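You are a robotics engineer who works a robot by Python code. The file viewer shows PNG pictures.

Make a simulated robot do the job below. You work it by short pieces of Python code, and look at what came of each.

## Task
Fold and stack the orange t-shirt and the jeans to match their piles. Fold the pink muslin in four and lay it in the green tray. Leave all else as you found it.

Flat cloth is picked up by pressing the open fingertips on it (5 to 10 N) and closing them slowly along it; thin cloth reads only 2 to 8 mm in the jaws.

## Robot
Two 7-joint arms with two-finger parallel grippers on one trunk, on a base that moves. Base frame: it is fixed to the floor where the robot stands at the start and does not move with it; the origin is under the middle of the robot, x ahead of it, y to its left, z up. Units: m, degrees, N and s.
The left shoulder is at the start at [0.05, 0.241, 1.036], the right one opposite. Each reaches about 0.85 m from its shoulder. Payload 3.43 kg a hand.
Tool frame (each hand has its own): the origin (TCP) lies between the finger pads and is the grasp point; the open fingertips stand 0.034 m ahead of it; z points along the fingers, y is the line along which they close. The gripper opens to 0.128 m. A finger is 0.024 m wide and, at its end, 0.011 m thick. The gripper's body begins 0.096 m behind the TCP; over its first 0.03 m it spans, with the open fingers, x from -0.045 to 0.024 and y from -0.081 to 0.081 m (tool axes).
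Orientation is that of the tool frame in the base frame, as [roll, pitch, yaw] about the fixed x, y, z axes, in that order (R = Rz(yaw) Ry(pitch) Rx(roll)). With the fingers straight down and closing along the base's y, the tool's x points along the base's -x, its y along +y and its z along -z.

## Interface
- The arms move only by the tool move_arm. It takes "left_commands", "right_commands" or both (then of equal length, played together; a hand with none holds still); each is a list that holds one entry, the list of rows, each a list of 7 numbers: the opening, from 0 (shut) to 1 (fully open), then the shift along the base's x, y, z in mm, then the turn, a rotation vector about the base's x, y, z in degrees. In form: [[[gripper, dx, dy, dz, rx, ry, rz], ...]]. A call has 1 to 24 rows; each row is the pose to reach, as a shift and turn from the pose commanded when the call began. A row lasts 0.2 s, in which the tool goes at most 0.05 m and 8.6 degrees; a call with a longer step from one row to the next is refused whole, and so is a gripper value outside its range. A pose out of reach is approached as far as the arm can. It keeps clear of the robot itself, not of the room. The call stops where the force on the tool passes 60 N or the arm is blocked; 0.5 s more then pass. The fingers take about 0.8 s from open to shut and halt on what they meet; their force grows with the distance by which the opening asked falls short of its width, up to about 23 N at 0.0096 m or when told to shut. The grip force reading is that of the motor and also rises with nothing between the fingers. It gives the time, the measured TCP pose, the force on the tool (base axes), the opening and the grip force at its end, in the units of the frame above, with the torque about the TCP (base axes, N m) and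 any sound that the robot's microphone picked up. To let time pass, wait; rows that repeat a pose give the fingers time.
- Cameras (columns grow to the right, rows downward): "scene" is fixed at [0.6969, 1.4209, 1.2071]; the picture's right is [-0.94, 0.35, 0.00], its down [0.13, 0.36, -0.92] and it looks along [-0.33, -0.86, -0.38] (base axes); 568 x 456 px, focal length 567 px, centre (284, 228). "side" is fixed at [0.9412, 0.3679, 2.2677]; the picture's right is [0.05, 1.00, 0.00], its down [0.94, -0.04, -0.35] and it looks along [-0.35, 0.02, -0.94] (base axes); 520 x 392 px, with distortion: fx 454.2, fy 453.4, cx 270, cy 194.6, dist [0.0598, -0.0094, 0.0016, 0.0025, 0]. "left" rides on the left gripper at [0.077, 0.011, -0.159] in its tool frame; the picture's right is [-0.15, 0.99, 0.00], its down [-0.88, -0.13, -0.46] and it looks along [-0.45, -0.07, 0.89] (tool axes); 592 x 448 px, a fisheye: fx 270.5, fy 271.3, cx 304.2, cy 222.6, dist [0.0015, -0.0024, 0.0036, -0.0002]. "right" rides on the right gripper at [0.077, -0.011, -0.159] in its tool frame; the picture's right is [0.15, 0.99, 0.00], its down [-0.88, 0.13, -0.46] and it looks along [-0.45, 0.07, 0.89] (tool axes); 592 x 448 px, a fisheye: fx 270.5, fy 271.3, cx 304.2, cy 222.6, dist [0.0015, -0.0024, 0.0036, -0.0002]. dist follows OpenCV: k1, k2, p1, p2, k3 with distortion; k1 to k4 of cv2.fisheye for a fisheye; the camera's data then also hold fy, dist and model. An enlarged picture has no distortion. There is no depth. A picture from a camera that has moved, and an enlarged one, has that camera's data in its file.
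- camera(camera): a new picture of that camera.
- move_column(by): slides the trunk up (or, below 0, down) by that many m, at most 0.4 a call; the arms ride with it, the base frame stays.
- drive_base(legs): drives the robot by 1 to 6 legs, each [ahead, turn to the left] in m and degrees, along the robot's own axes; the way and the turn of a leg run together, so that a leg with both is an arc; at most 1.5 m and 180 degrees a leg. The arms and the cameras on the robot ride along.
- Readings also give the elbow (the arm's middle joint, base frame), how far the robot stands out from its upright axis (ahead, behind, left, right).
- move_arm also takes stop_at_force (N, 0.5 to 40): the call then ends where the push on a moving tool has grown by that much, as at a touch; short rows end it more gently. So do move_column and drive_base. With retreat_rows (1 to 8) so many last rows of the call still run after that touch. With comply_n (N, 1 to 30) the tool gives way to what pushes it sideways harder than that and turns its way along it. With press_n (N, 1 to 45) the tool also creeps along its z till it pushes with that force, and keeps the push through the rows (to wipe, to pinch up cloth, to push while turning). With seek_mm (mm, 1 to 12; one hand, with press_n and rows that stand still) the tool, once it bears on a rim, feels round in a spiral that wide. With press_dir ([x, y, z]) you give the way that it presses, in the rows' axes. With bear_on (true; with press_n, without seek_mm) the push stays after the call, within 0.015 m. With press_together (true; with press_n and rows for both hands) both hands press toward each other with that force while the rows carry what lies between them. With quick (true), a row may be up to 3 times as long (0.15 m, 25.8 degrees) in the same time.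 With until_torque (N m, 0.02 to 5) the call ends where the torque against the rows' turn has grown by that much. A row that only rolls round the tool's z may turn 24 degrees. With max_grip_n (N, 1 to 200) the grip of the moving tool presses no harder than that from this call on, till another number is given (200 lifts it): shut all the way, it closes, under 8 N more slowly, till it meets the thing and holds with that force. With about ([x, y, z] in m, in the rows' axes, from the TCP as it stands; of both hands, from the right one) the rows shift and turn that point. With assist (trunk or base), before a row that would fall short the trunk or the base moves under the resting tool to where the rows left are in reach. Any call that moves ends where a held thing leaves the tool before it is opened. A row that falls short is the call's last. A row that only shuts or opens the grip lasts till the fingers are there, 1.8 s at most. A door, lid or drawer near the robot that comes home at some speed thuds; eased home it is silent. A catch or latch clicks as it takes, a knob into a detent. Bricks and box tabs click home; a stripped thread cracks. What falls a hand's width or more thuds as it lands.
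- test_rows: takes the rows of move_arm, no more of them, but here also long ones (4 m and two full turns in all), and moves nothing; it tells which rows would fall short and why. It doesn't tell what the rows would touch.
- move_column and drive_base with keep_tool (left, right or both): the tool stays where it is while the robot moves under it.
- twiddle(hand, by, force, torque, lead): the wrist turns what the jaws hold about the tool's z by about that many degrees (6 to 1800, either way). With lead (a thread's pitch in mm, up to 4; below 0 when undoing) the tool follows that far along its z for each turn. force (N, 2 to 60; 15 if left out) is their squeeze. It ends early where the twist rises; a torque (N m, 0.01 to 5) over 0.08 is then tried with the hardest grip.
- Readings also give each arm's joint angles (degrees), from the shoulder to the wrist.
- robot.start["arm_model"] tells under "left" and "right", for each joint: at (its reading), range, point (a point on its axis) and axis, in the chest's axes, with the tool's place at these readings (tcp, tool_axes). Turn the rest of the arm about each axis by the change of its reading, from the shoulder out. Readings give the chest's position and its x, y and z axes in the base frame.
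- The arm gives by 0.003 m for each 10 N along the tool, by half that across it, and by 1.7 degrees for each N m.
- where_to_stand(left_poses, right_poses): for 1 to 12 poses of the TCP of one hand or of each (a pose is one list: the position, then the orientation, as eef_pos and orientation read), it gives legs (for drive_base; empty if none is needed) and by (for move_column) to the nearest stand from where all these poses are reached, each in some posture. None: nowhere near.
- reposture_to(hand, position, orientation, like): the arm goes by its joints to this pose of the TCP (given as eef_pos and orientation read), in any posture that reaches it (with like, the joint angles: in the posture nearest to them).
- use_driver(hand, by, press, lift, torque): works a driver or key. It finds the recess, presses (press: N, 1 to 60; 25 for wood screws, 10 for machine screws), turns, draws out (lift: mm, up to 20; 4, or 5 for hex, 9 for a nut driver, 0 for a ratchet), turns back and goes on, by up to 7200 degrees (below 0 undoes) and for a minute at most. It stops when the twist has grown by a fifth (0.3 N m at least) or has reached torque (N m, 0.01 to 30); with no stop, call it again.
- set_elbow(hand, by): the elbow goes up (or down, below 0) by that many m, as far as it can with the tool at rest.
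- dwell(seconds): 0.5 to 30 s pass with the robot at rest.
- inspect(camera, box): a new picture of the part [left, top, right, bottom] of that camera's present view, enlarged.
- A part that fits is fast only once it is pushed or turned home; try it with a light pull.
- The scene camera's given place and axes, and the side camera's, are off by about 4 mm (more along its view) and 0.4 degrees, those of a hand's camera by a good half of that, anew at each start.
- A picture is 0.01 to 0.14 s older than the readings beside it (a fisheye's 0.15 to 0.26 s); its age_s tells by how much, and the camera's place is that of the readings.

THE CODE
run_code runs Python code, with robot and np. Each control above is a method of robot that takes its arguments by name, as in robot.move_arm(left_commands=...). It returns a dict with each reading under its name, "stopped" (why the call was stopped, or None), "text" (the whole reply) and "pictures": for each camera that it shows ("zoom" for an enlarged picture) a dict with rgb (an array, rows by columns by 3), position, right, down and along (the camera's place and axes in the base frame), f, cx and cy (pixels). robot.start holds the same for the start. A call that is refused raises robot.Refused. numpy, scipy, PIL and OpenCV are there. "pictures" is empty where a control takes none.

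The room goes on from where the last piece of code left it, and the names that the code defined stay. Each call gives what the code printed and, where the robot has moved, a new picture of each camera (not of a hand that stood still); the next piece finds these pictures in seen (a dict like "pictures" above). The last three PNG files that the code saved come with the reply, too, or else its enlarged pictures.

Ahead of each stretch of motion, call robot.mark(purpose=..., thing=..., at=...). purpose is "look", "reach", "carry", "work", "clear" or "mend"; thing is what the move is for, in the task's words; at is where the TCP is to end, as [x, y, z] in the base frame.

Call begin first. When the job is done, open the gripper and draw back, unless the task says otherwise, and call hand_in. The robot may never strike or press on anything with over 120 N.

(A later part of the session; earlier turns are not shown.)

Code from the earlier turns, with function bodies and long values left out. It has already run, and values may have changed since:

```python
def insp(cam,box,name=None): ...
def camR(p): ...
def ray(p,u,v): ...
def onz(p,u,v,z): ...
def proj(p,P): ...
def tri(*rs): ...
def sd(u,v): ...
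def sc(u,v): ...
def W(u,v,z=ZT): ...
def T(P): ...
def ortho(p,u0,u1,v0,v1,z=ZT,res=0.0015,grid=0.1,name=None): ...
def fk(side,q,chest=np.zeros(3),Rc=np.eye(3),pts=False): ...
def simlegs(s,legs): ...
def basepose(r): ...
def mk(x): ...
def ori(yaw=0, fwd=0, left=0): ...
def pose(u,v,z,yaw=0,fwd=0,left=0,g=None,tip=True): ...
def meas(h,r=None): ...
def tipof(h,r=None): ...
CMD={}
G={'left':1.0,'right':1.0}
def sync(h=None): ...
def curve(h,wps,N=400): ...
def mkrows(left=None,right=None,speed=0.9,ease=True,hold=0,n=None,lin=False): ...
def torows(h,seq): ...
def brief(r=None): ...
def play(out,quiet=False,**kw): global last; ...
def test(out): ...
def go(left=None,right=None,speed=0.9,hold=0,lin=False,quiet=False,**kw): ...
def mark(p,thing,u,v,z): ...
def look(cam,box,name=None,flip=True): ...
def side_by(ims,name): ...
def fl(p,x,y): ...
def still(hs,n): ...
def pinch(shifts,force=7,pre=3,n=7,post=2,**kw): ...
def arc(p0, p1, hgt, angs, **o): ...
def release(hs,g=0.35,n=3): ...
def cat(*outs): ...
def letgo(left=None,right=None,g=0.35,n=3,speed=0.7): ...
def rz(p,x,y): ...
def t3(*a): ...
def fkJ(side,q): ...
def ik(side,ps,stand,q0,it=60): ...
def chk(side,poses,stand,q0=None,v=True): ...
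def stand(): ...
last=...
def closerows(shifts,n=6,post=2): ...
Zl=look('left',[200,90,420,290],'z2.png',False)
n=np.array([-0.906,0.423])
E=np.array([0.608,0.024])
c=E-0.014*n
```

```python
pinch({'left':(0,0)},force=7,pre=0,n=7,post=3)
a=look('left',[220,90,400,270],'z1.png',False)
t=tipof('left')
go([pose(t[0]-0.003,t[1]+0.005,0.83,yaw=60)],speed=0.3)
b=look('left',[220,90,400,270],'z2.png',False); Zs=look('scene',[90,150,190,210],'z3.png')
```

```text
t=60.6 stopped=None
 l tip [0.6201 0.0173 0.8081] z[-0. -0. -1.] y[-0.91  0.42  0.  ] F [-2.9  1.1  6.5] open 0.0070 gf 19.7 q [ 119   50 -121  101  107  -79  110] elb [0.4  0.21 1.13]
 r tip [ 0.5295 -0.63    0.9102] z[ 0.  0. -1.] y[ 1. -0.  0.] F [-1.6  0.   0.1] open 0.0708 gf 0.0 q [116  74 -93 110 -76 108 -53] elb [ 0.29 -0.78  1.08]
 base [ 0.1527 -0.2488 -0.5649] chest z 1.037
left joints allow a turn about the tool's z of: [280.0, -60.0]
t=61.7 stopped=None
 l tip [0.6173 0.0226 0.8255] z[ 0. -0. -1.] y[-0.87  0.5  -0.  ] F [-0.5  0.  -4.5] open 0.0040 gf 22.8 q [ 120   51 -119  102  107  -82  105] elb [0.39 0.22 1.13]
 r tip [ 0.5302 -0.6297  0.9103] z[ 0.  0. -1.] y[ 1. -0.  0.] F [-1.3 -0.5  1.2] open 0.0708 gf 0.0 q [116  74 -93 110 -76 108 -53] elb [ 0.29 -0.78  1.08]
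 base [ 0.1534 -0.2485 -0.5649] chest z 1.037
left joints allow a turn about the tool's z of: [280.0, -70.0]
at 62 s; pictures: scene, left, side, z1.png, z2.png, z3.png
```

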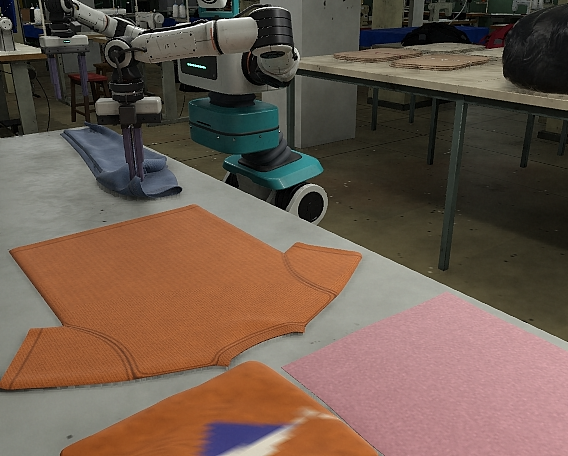

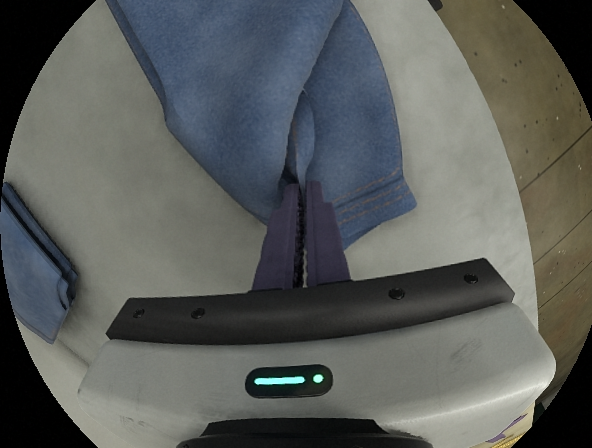

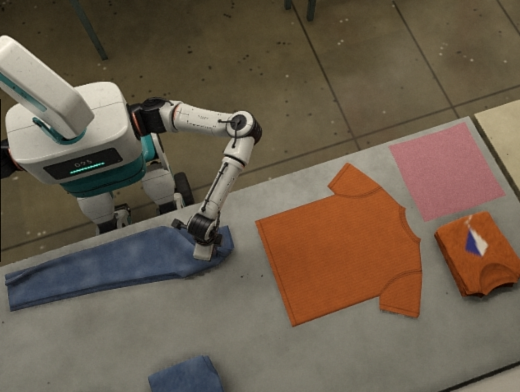

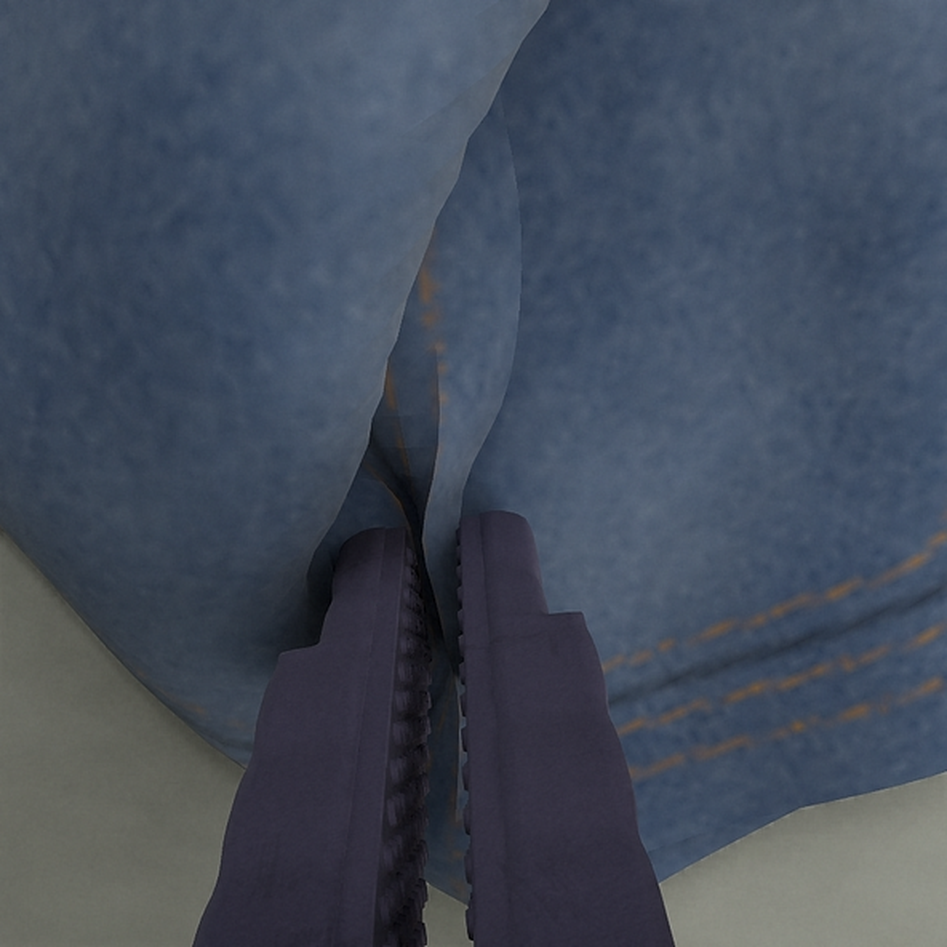

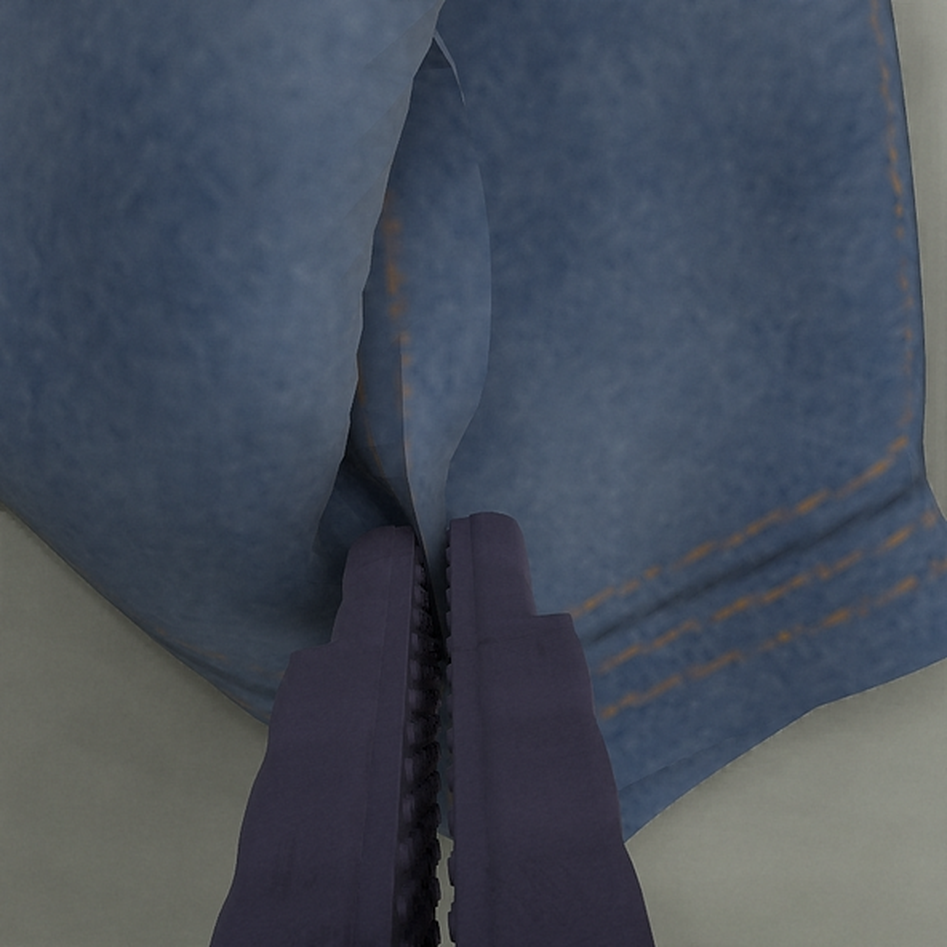

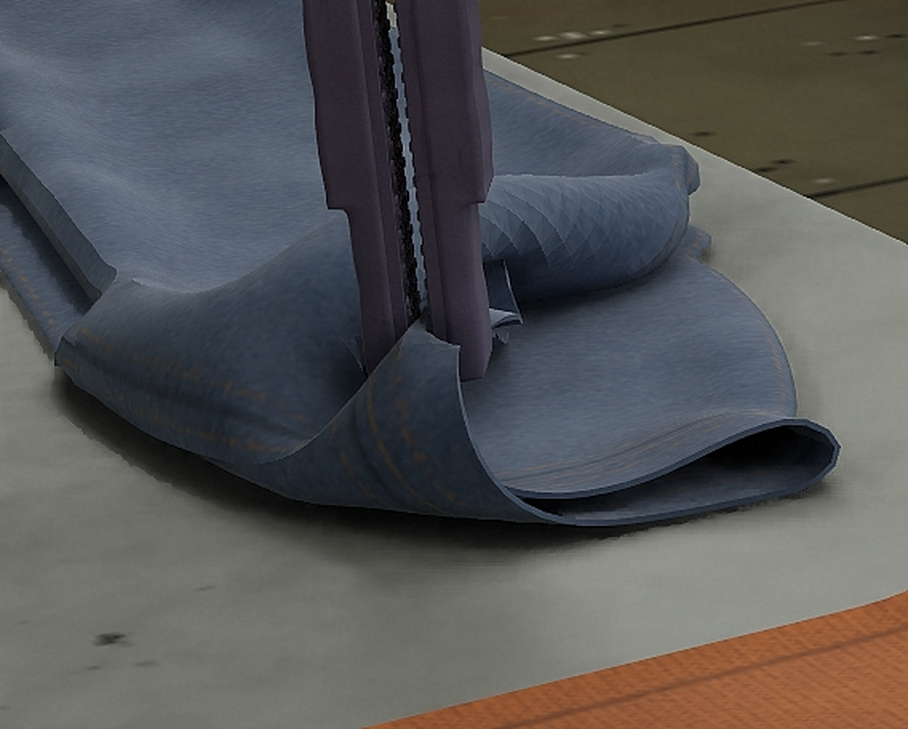

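```python
mark('mend','the jeans',0.61,0.064,0.87)
go([pose(0.622,0.045,0.855,yaw=35),pose(0.618,0.064,0.853,yaw=8),pose(0.612,0.066,0.838,yaw=0)],speed=0.5)
b=look('left',[180,60,440,300],'z2.png',False); Zs=look('scene',[90,140,200,210],'z3.png')
b=look('side',[100,205,250,305]); ortho(b,0.42,0.75,-0.3,0.15,z=0.82,res=0.0006,grid=0.05,name='o1.png')
```

```text
t=64.8 stopped=None
 l tip [0.6125 0.0661 0.8334] z[ 0.  0. -1.] y[-0.01  1.    0.  ] F [ 3.  -0.5 -2. ] open 0.0036 gf 23.3 q [ 119   58 -116  101  104  -86   40] elb [0.37 0.24 1.12]
 r tip [ 0.5302 -0.6297  0.91  ] z[ 0.  0. -1.] y[ 1. -0.  0.] F [-1.  -0.1  0.7] open 0.0708 gf 0.0 q [116  74 -93 110 -76 108 -53] elb [ 0.29 -0.78  1.08]
 base [ 0.1534 -0.2484 -0.5649] chest z 1.037
left joints allow a turn about the tool's z of: [210.0, -130.0]
at 65 s; pictures: scene, left, side, z2.png, z3.png, o1.png
```

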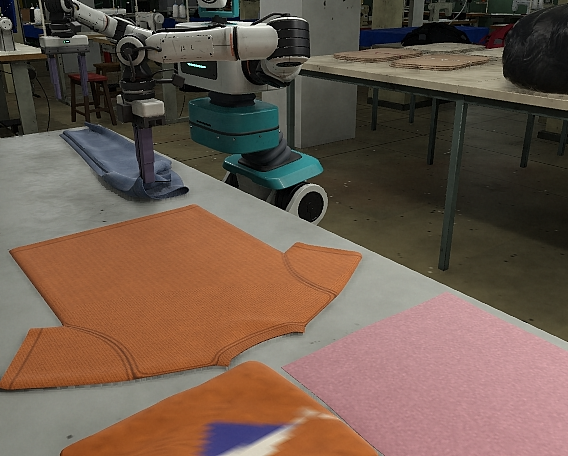

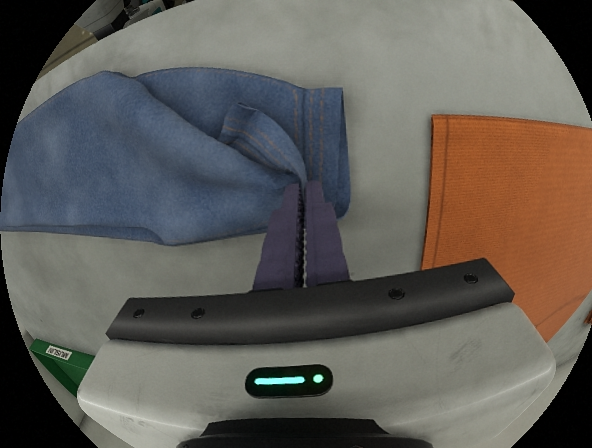

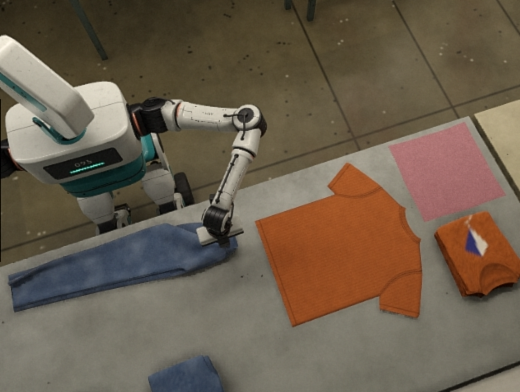

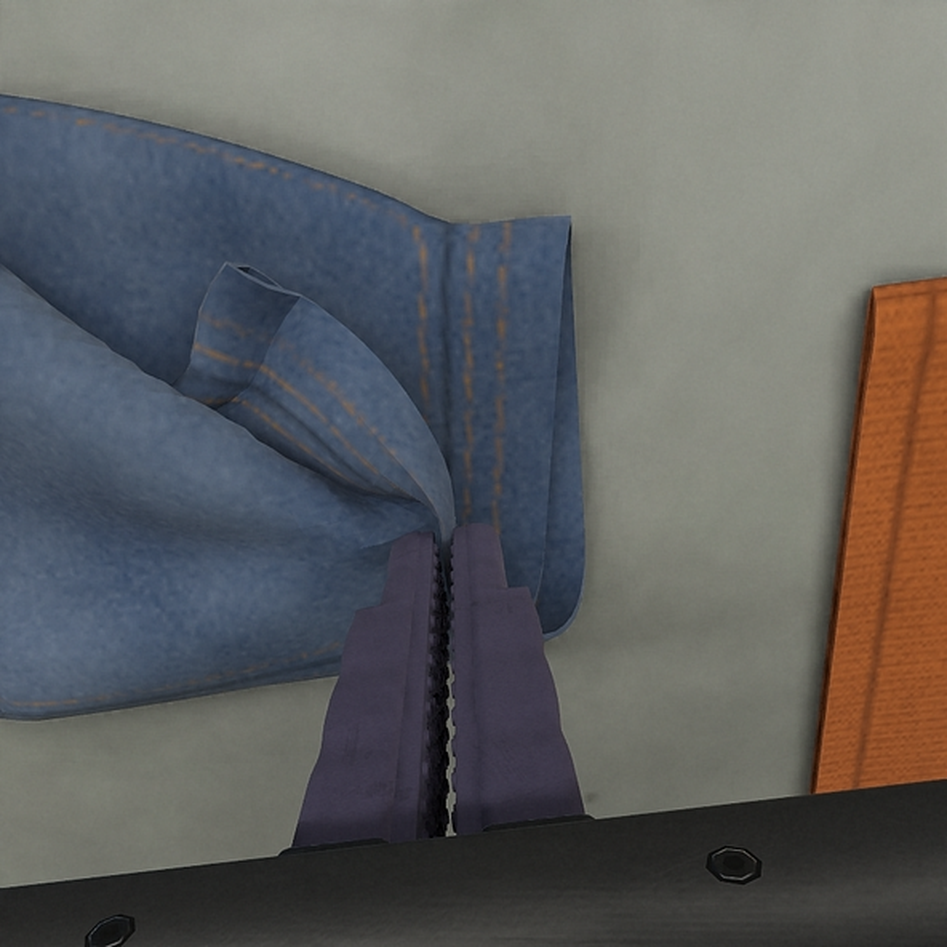

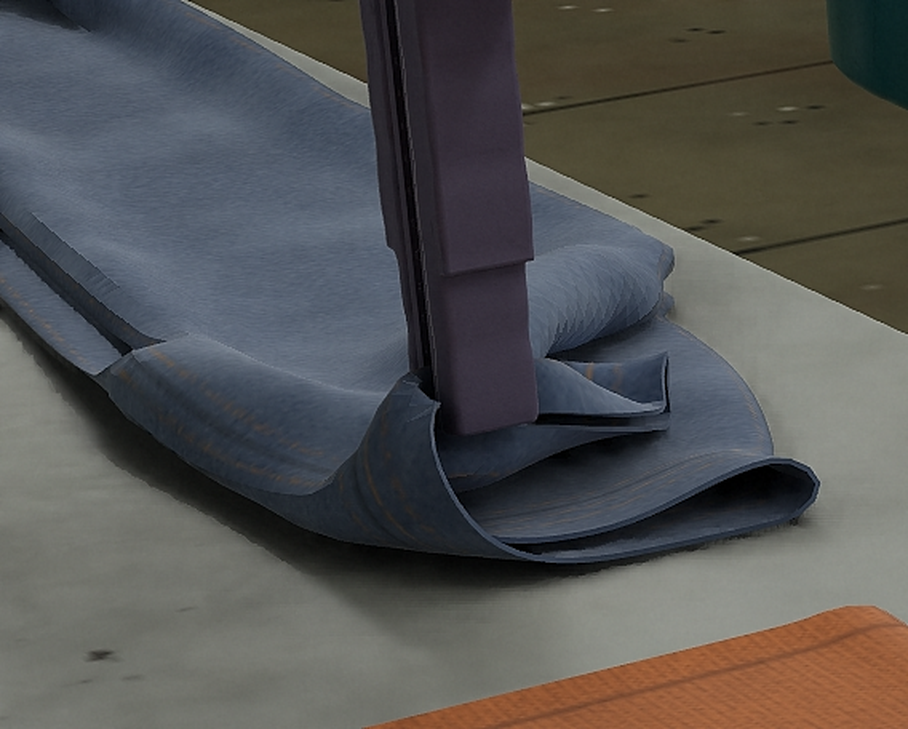

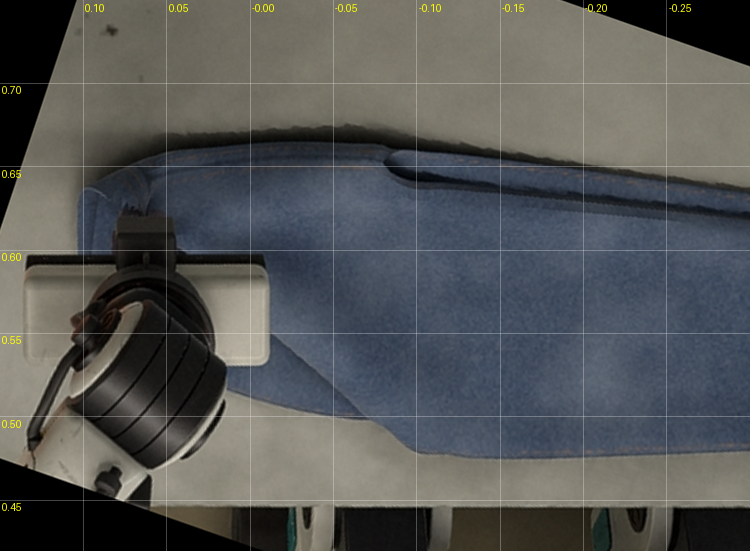

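```python
go([pose(0.608,0.074,0.836,yaw=-30)],speed=0.5,quiet=True)
b=look('left',[180,60,440,300],'z1.png',False)
mark('mend','the jeans',0.57,0.06,0.91)
letgo([pose(0.606,0.078,0.862,yaw=-25),pose(0.575,0.065,0.885,yaw=10)],g=0.35)
Zl=look('left',[180,60,440,300],'z2.png',False); Zs=look('scene',[90,140,200,210],'z3.png')
```

```text
t=69.9 stopped=None
 l tip [0.5752 0.0651 0.8809] z[ 0.01 -0.   -1.  ] y[-0.18  0.98 -0.  ] F [ 1.4  1.8 -2.3] open 0.0444 gf 0.2 q [ 126   62 -114  108  108  -93   53] elb [0.34 0.26 1.12]
 r tip [ 0.5302 -0.6298  0.91  ] z[ 0.  0. -1.] y[ 1. -0.  0.] F [-0.9 -0.   0.6] open 0.0708 gf 0.1 q [116  74 -93 110 -76 108 -53] elb [ 0.29 -0.78  1.08]
 base [ 0.1534 -0.2485 -0.5649] chest z 1.036
left joints allow a turn about the tool's z of: [220.0, -120.0]
at 70 s; pictures: scene, left, side, z1.png, z2.png, z3.png
```

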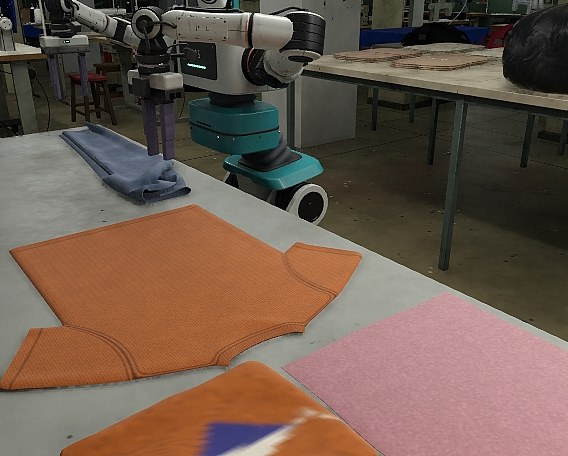

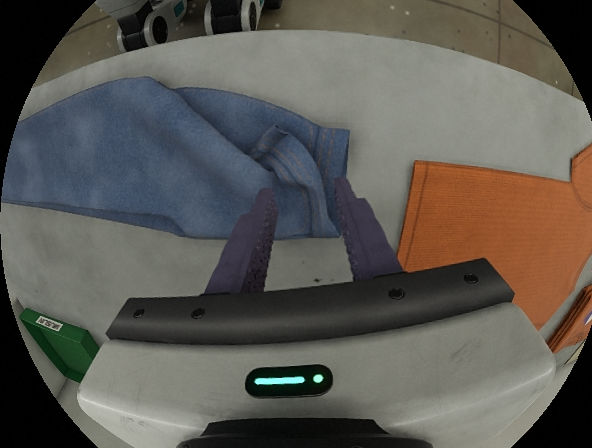

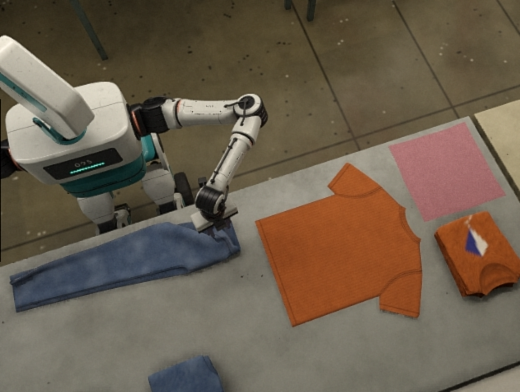

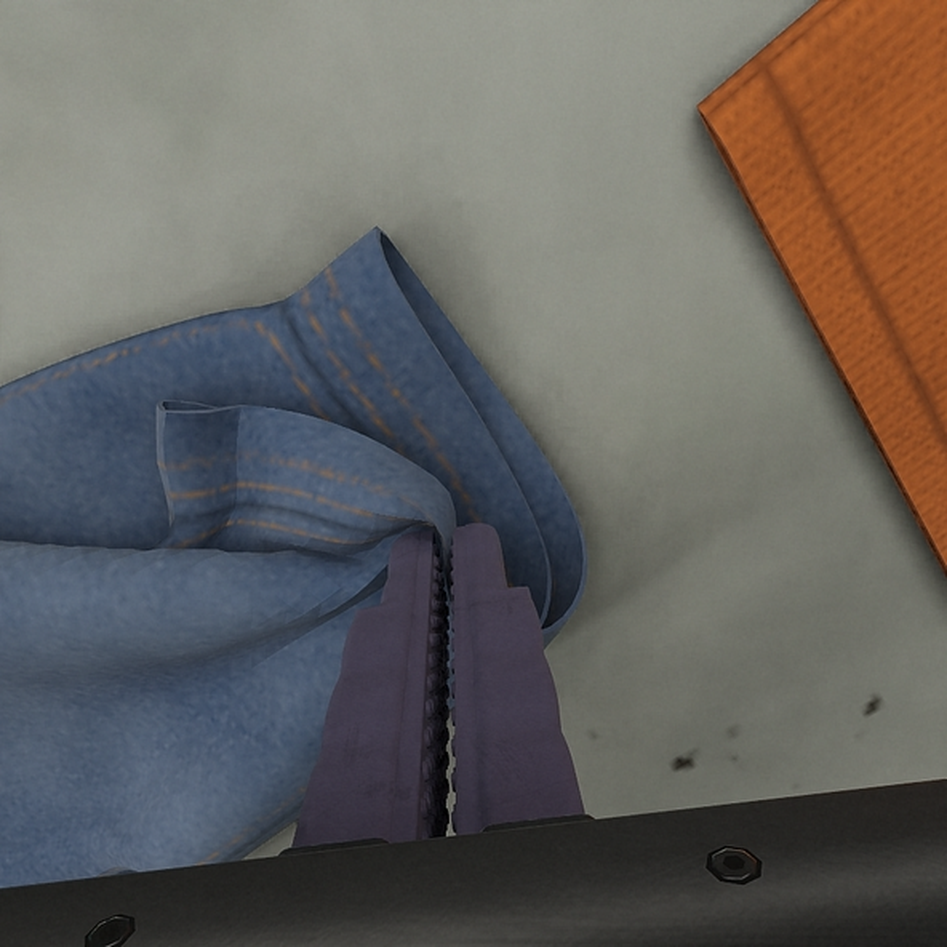

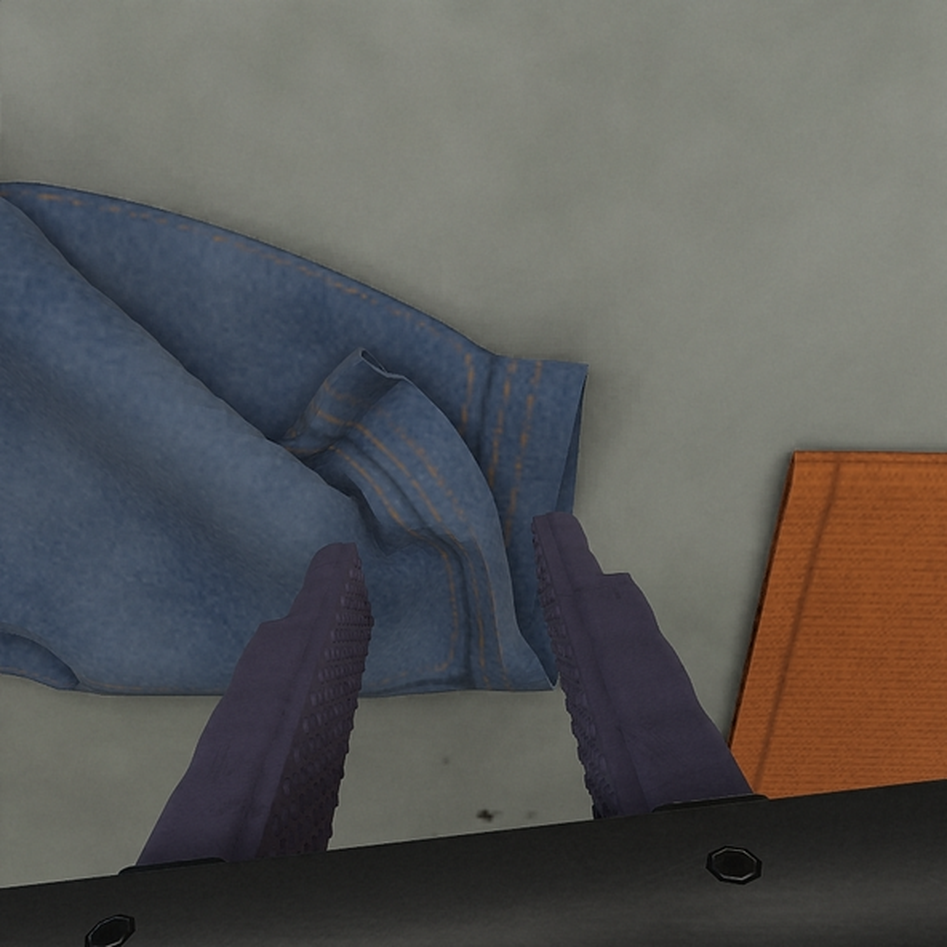

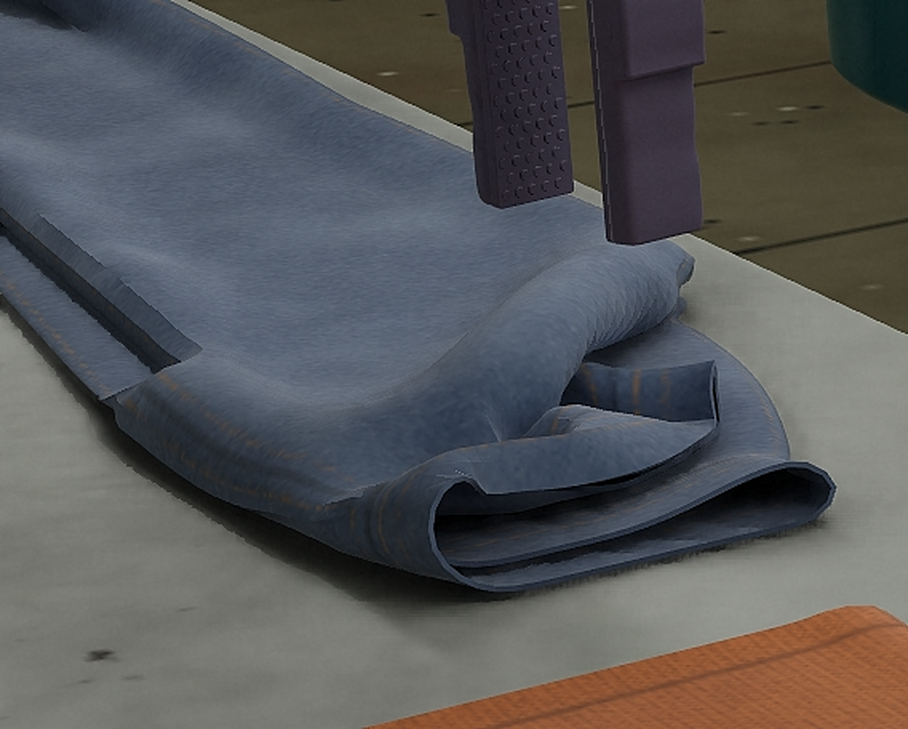

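```python
p1=t3((Zl,362,350),(Zs,714,362)); p2=t3((Zl,302,428),(Zs,582,362)); p3=t3((Zl,403,377),(Zs,717,422)); p4=t3((Zl,587,366),(Zs,834,488))
p5=t3((Zl,555,685),(Zs,432,520)); p6=t3((Zl,486,816),(Zs,100,655))
ortho(Zl,0.46,0.70,-0.12,0.14,z=0.82,res=0.0003,grid=0.02,name='o1.png')
```

```text
[0.5251 0.0386 0.8297] [0.0009, 0.0009]
[0.5511 0.0181 0.8289] [0.0022, 0.0022]
[0.533  0.0506 0.8173] [0.0022, 0.0022]
[0.5289 0.1082 0.8129] [0.0019, 0.0019]
[0.6383 0.1062 0.8267] [0.001, 0.001]
[0.7186 0.0864 0.8036] [0.0013, 0.0013]
at 70 s; pictures: o1.png
```

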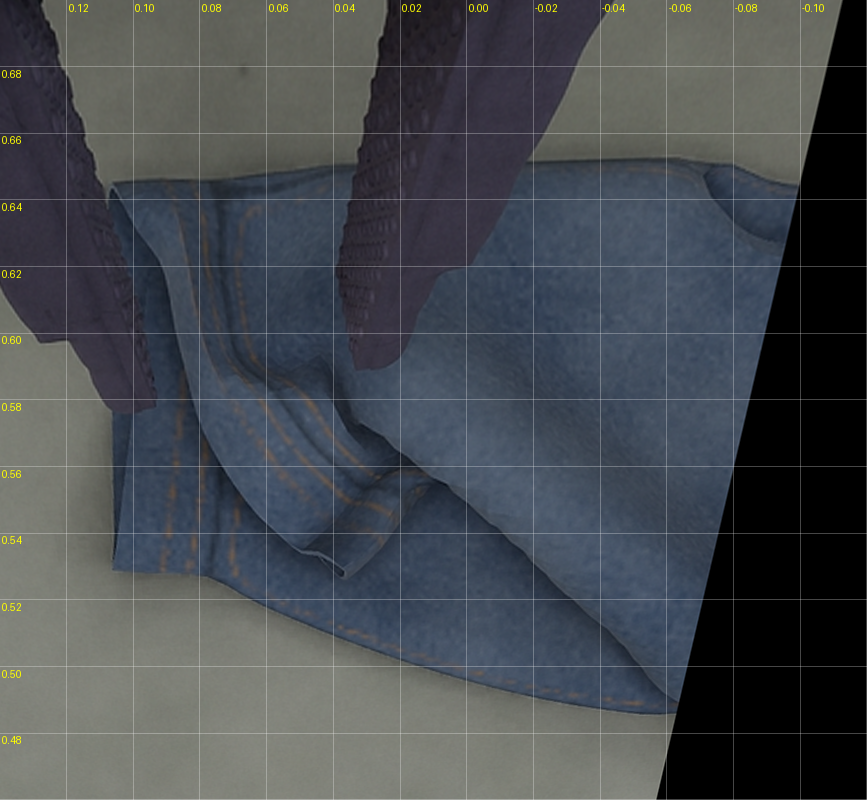

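```python
mark('mend','the jeans',0.536,0.037,0.848)
go([pose(0.537,0.038,0.85,yaw=-38,g=0.032/.128),pose(0.536,0.037,0.8135,yaw=-38)],speed=0.7,quiet=True)
a=look('left',[220,90,400,270],'z1.png',False)
play(closerows({'left':(0,0,0)},n=4,post=3))
mark('mend','the jeans',0.54,0.092,0.86)
go([pose(0.536,0.055,0.845,yaw=-52),pose(0.54,0.085,0.85,yaw=-80),pose(0.542,0.094,0.832,yaw=-90)],speed=0.6)
Zl=look('left',[160,20,440,300],'z2.png',False); Zs=look('scene',[90,140,200,210],'z3.png')
```

```text
t=75.1 stopped=None
 l tip [0.5361 0.0368 0.8095] z[ 0. -0. -1.] y[ 0.61  0.79 -0.  ] F [-0.1  0.4  0.2] open 0.0036 gf 18.0 q [ 119   65 -115  121  101  -85   15] elb [0.34 0.27 1.1 ]
 r tip [ 0.5301 -0.6298  0.91  ] z[ 0.  0. -1.] y[ 1. -0.  0.] F [-1.3 -0.   0.8] open 0.0708 gf 0.1 q [116  74 -93 110 -76 108 -53] elb [ 0.29 -0.78  1.08]
 base [ 0.1533 -0.2485 -0.5649] chest z 1.038
left joints allow a turn about the tool's z of: [180.0, -160.0]
t=77.6 stopped=None
 l tip [0.5417 0.0945 0.8275] z[-0. -0. -1.] y[ 1.    0.01 -0.  ] F [ 0.8  1.4 -0.4] open 0.0034 gf 18.4 q [ 119   73 -112  116  100  -92  -47] elb [0.31 0.28 1.08]
 r tip [ 0.5301 -0.6297  0.9101] z[ 0.  0. -1.] y[ 1. -0.  0.] F [-1.2 -0.3  0.9] open 0.0708 gf 0.0 q [116  74 -93 110 -76 108 -53] elb [ 0.29 -0.78  1.08]
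 base [ 0.1534 -0.2485 -0.5649] chest z 1.037
left joints allow a turn about the tool's z of: [120.0, -220.0]
at 78 s; pictures: scene, left, side, z1.png, z2.png, z3.png
```

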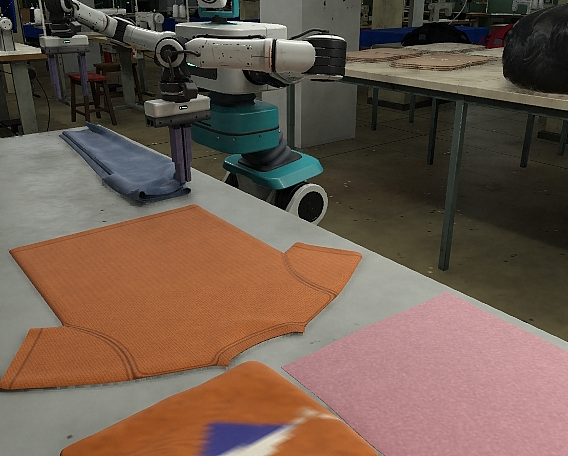

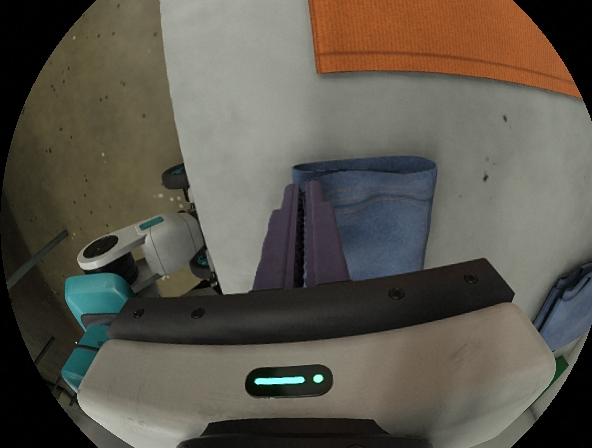

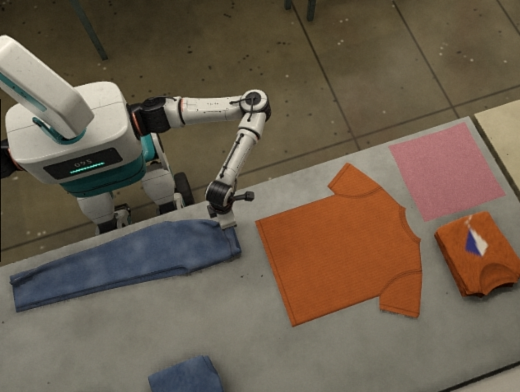

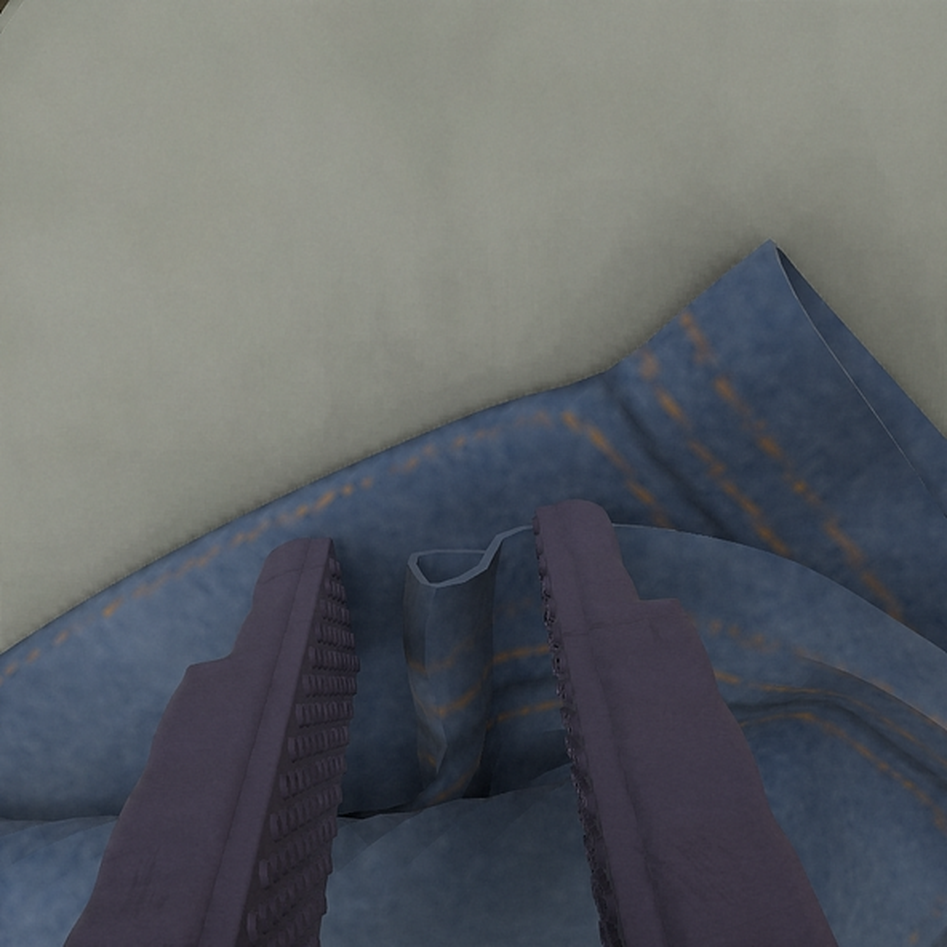

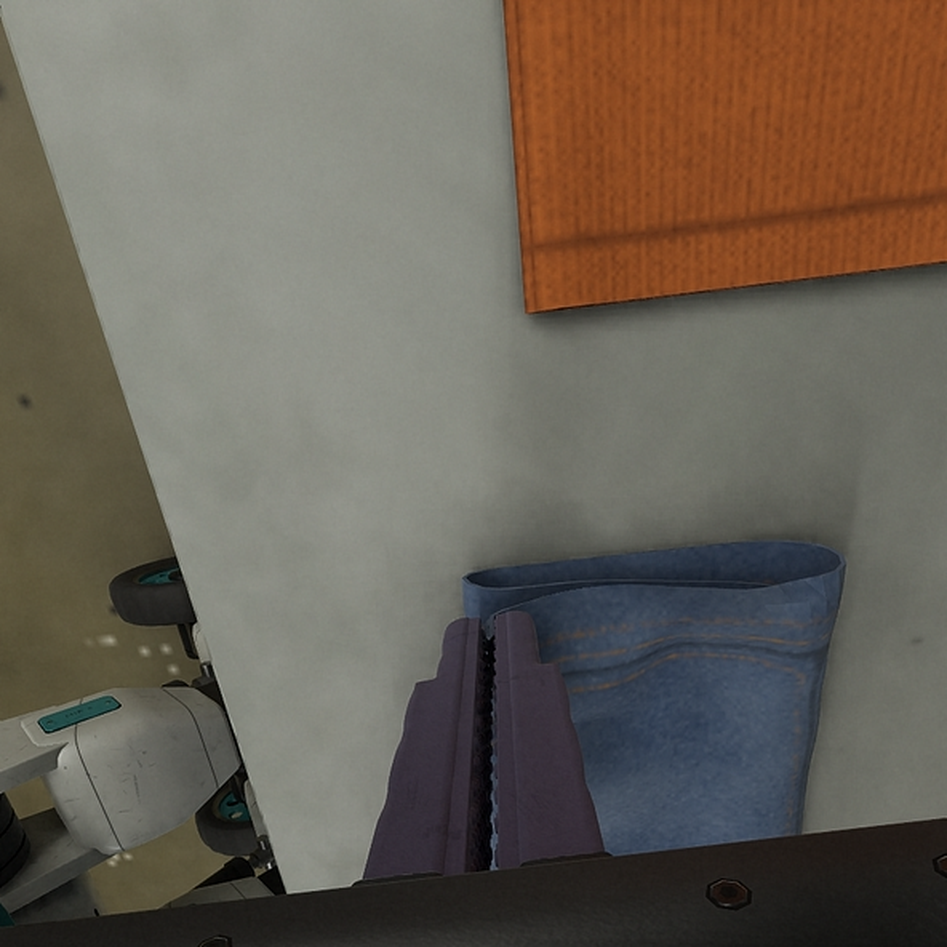

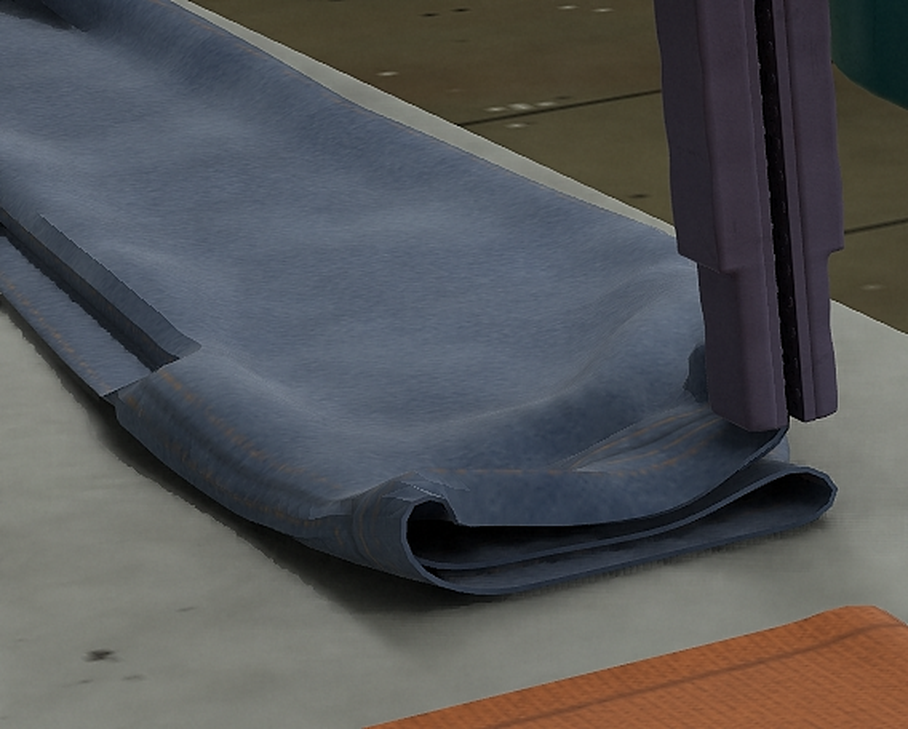

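```python
def play(out,quiet=False,**kw):
    global last
    N=len(next(iter(out.values()))); nc=int(np.ceil(N/24)); per=int(np.ceil(N/nc))
    for i in range(0,N,per):
        a={h+'_commands':torows(h,s[i:i+per]) for h,s in out.items()}
        last=robot.move_arm(**a,**kw)
        for h,s in out.items():
            e=s[i:i+per][-1]; G[h]=e[2]
            m=meas(h); fz=last[h+'_force'][2]
            if 'press_n' in kw: CMD[h]=(m[0]+m[1].apply([0,0,0.0005*max(0,fz)]),m[1] if np.degrees((m[1]*e[1].inv()).magnitude())>2 else e[1])
            elif last['stopped'] or np.linalg.norm(m[0]-e[0])>0.008 or (np.linalg.norm(m[0]-e[0])>0.002 and np.linalg.norm(last[h+'_force'])<4.5): CMD[h]=m
            else: CMD[h]=(e[0],e[1])
        if last['stopped']: break
    if not quiet: brief()
    return last
sync()
go([pose(0.540,0.103,0.826,yaw=-90)],speed=0.3,quiet=True)
mark('reach','the jeans',0.585,0.11,0.92)
play(release(['left'],0.3),quiet=True)
go([pose(0.535,0.106,0.86,yaw=-85),pose(0.585,0.11,0.89,yaw=0,g=0.06/.128)],[pose(0.53,-0.615,0.90,yaw=-80),pose(0.525,-0.59,0.87,yaw=0,g=0.06/.128)])
b=look('side',[0,205,260,325]); ortho(b,0.4,0.8,-0.7,0.15,z=0.82,res=0.0007,grid=0.05,name='o1.png')
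Zl=look('left',[100,40,440,300]); Zr=look('right',[200,60,480,300]);Zs=look('scene',[50,110,200,210],'z3.png')
side_by([ortho(Zl,0.44,0.70,-0.12,0.14,z=0.815,res=0.0004,grid=0.02),ortho(Zr,0.42,0.68,-0.66,-0.40,z=0.815,res=0.0004,grid=0.02)],'o2.png')
```

```text
t=82.6 stopped=None
 l tip [0.5855 0.1099 0.8898] z[-0.    0.01 -1.  ] y[-0.    1.    0.01] F [-1.4  2.6 -0.7] open 0.0594 gf 0.0 q [ 126   65 -113  102  106  -97   35] elb [0.33 0.26 1.12]
 r tip [ 0.5254 -0.5902  0.8702] z[ 0. -0. -1.] y[-0.  1. -0.] F [-0.2  0.4  0. ] open 0.0618 gf 0.2 q [ 110   73  -93  117  -77  102 -136] elb [ 0.3  -0.78  1.07]
 base [ 0.1534 -0.2485 -0.5649] chest z 1.037
left joints allow a turn about the tool's z of: [200.0, -140.0]
right joints allow a turn about the tool's z of: [310.0, -30.0]
at 83 s; pictures: scene, right, left, side, o1.png, z3.png, o2.png
```

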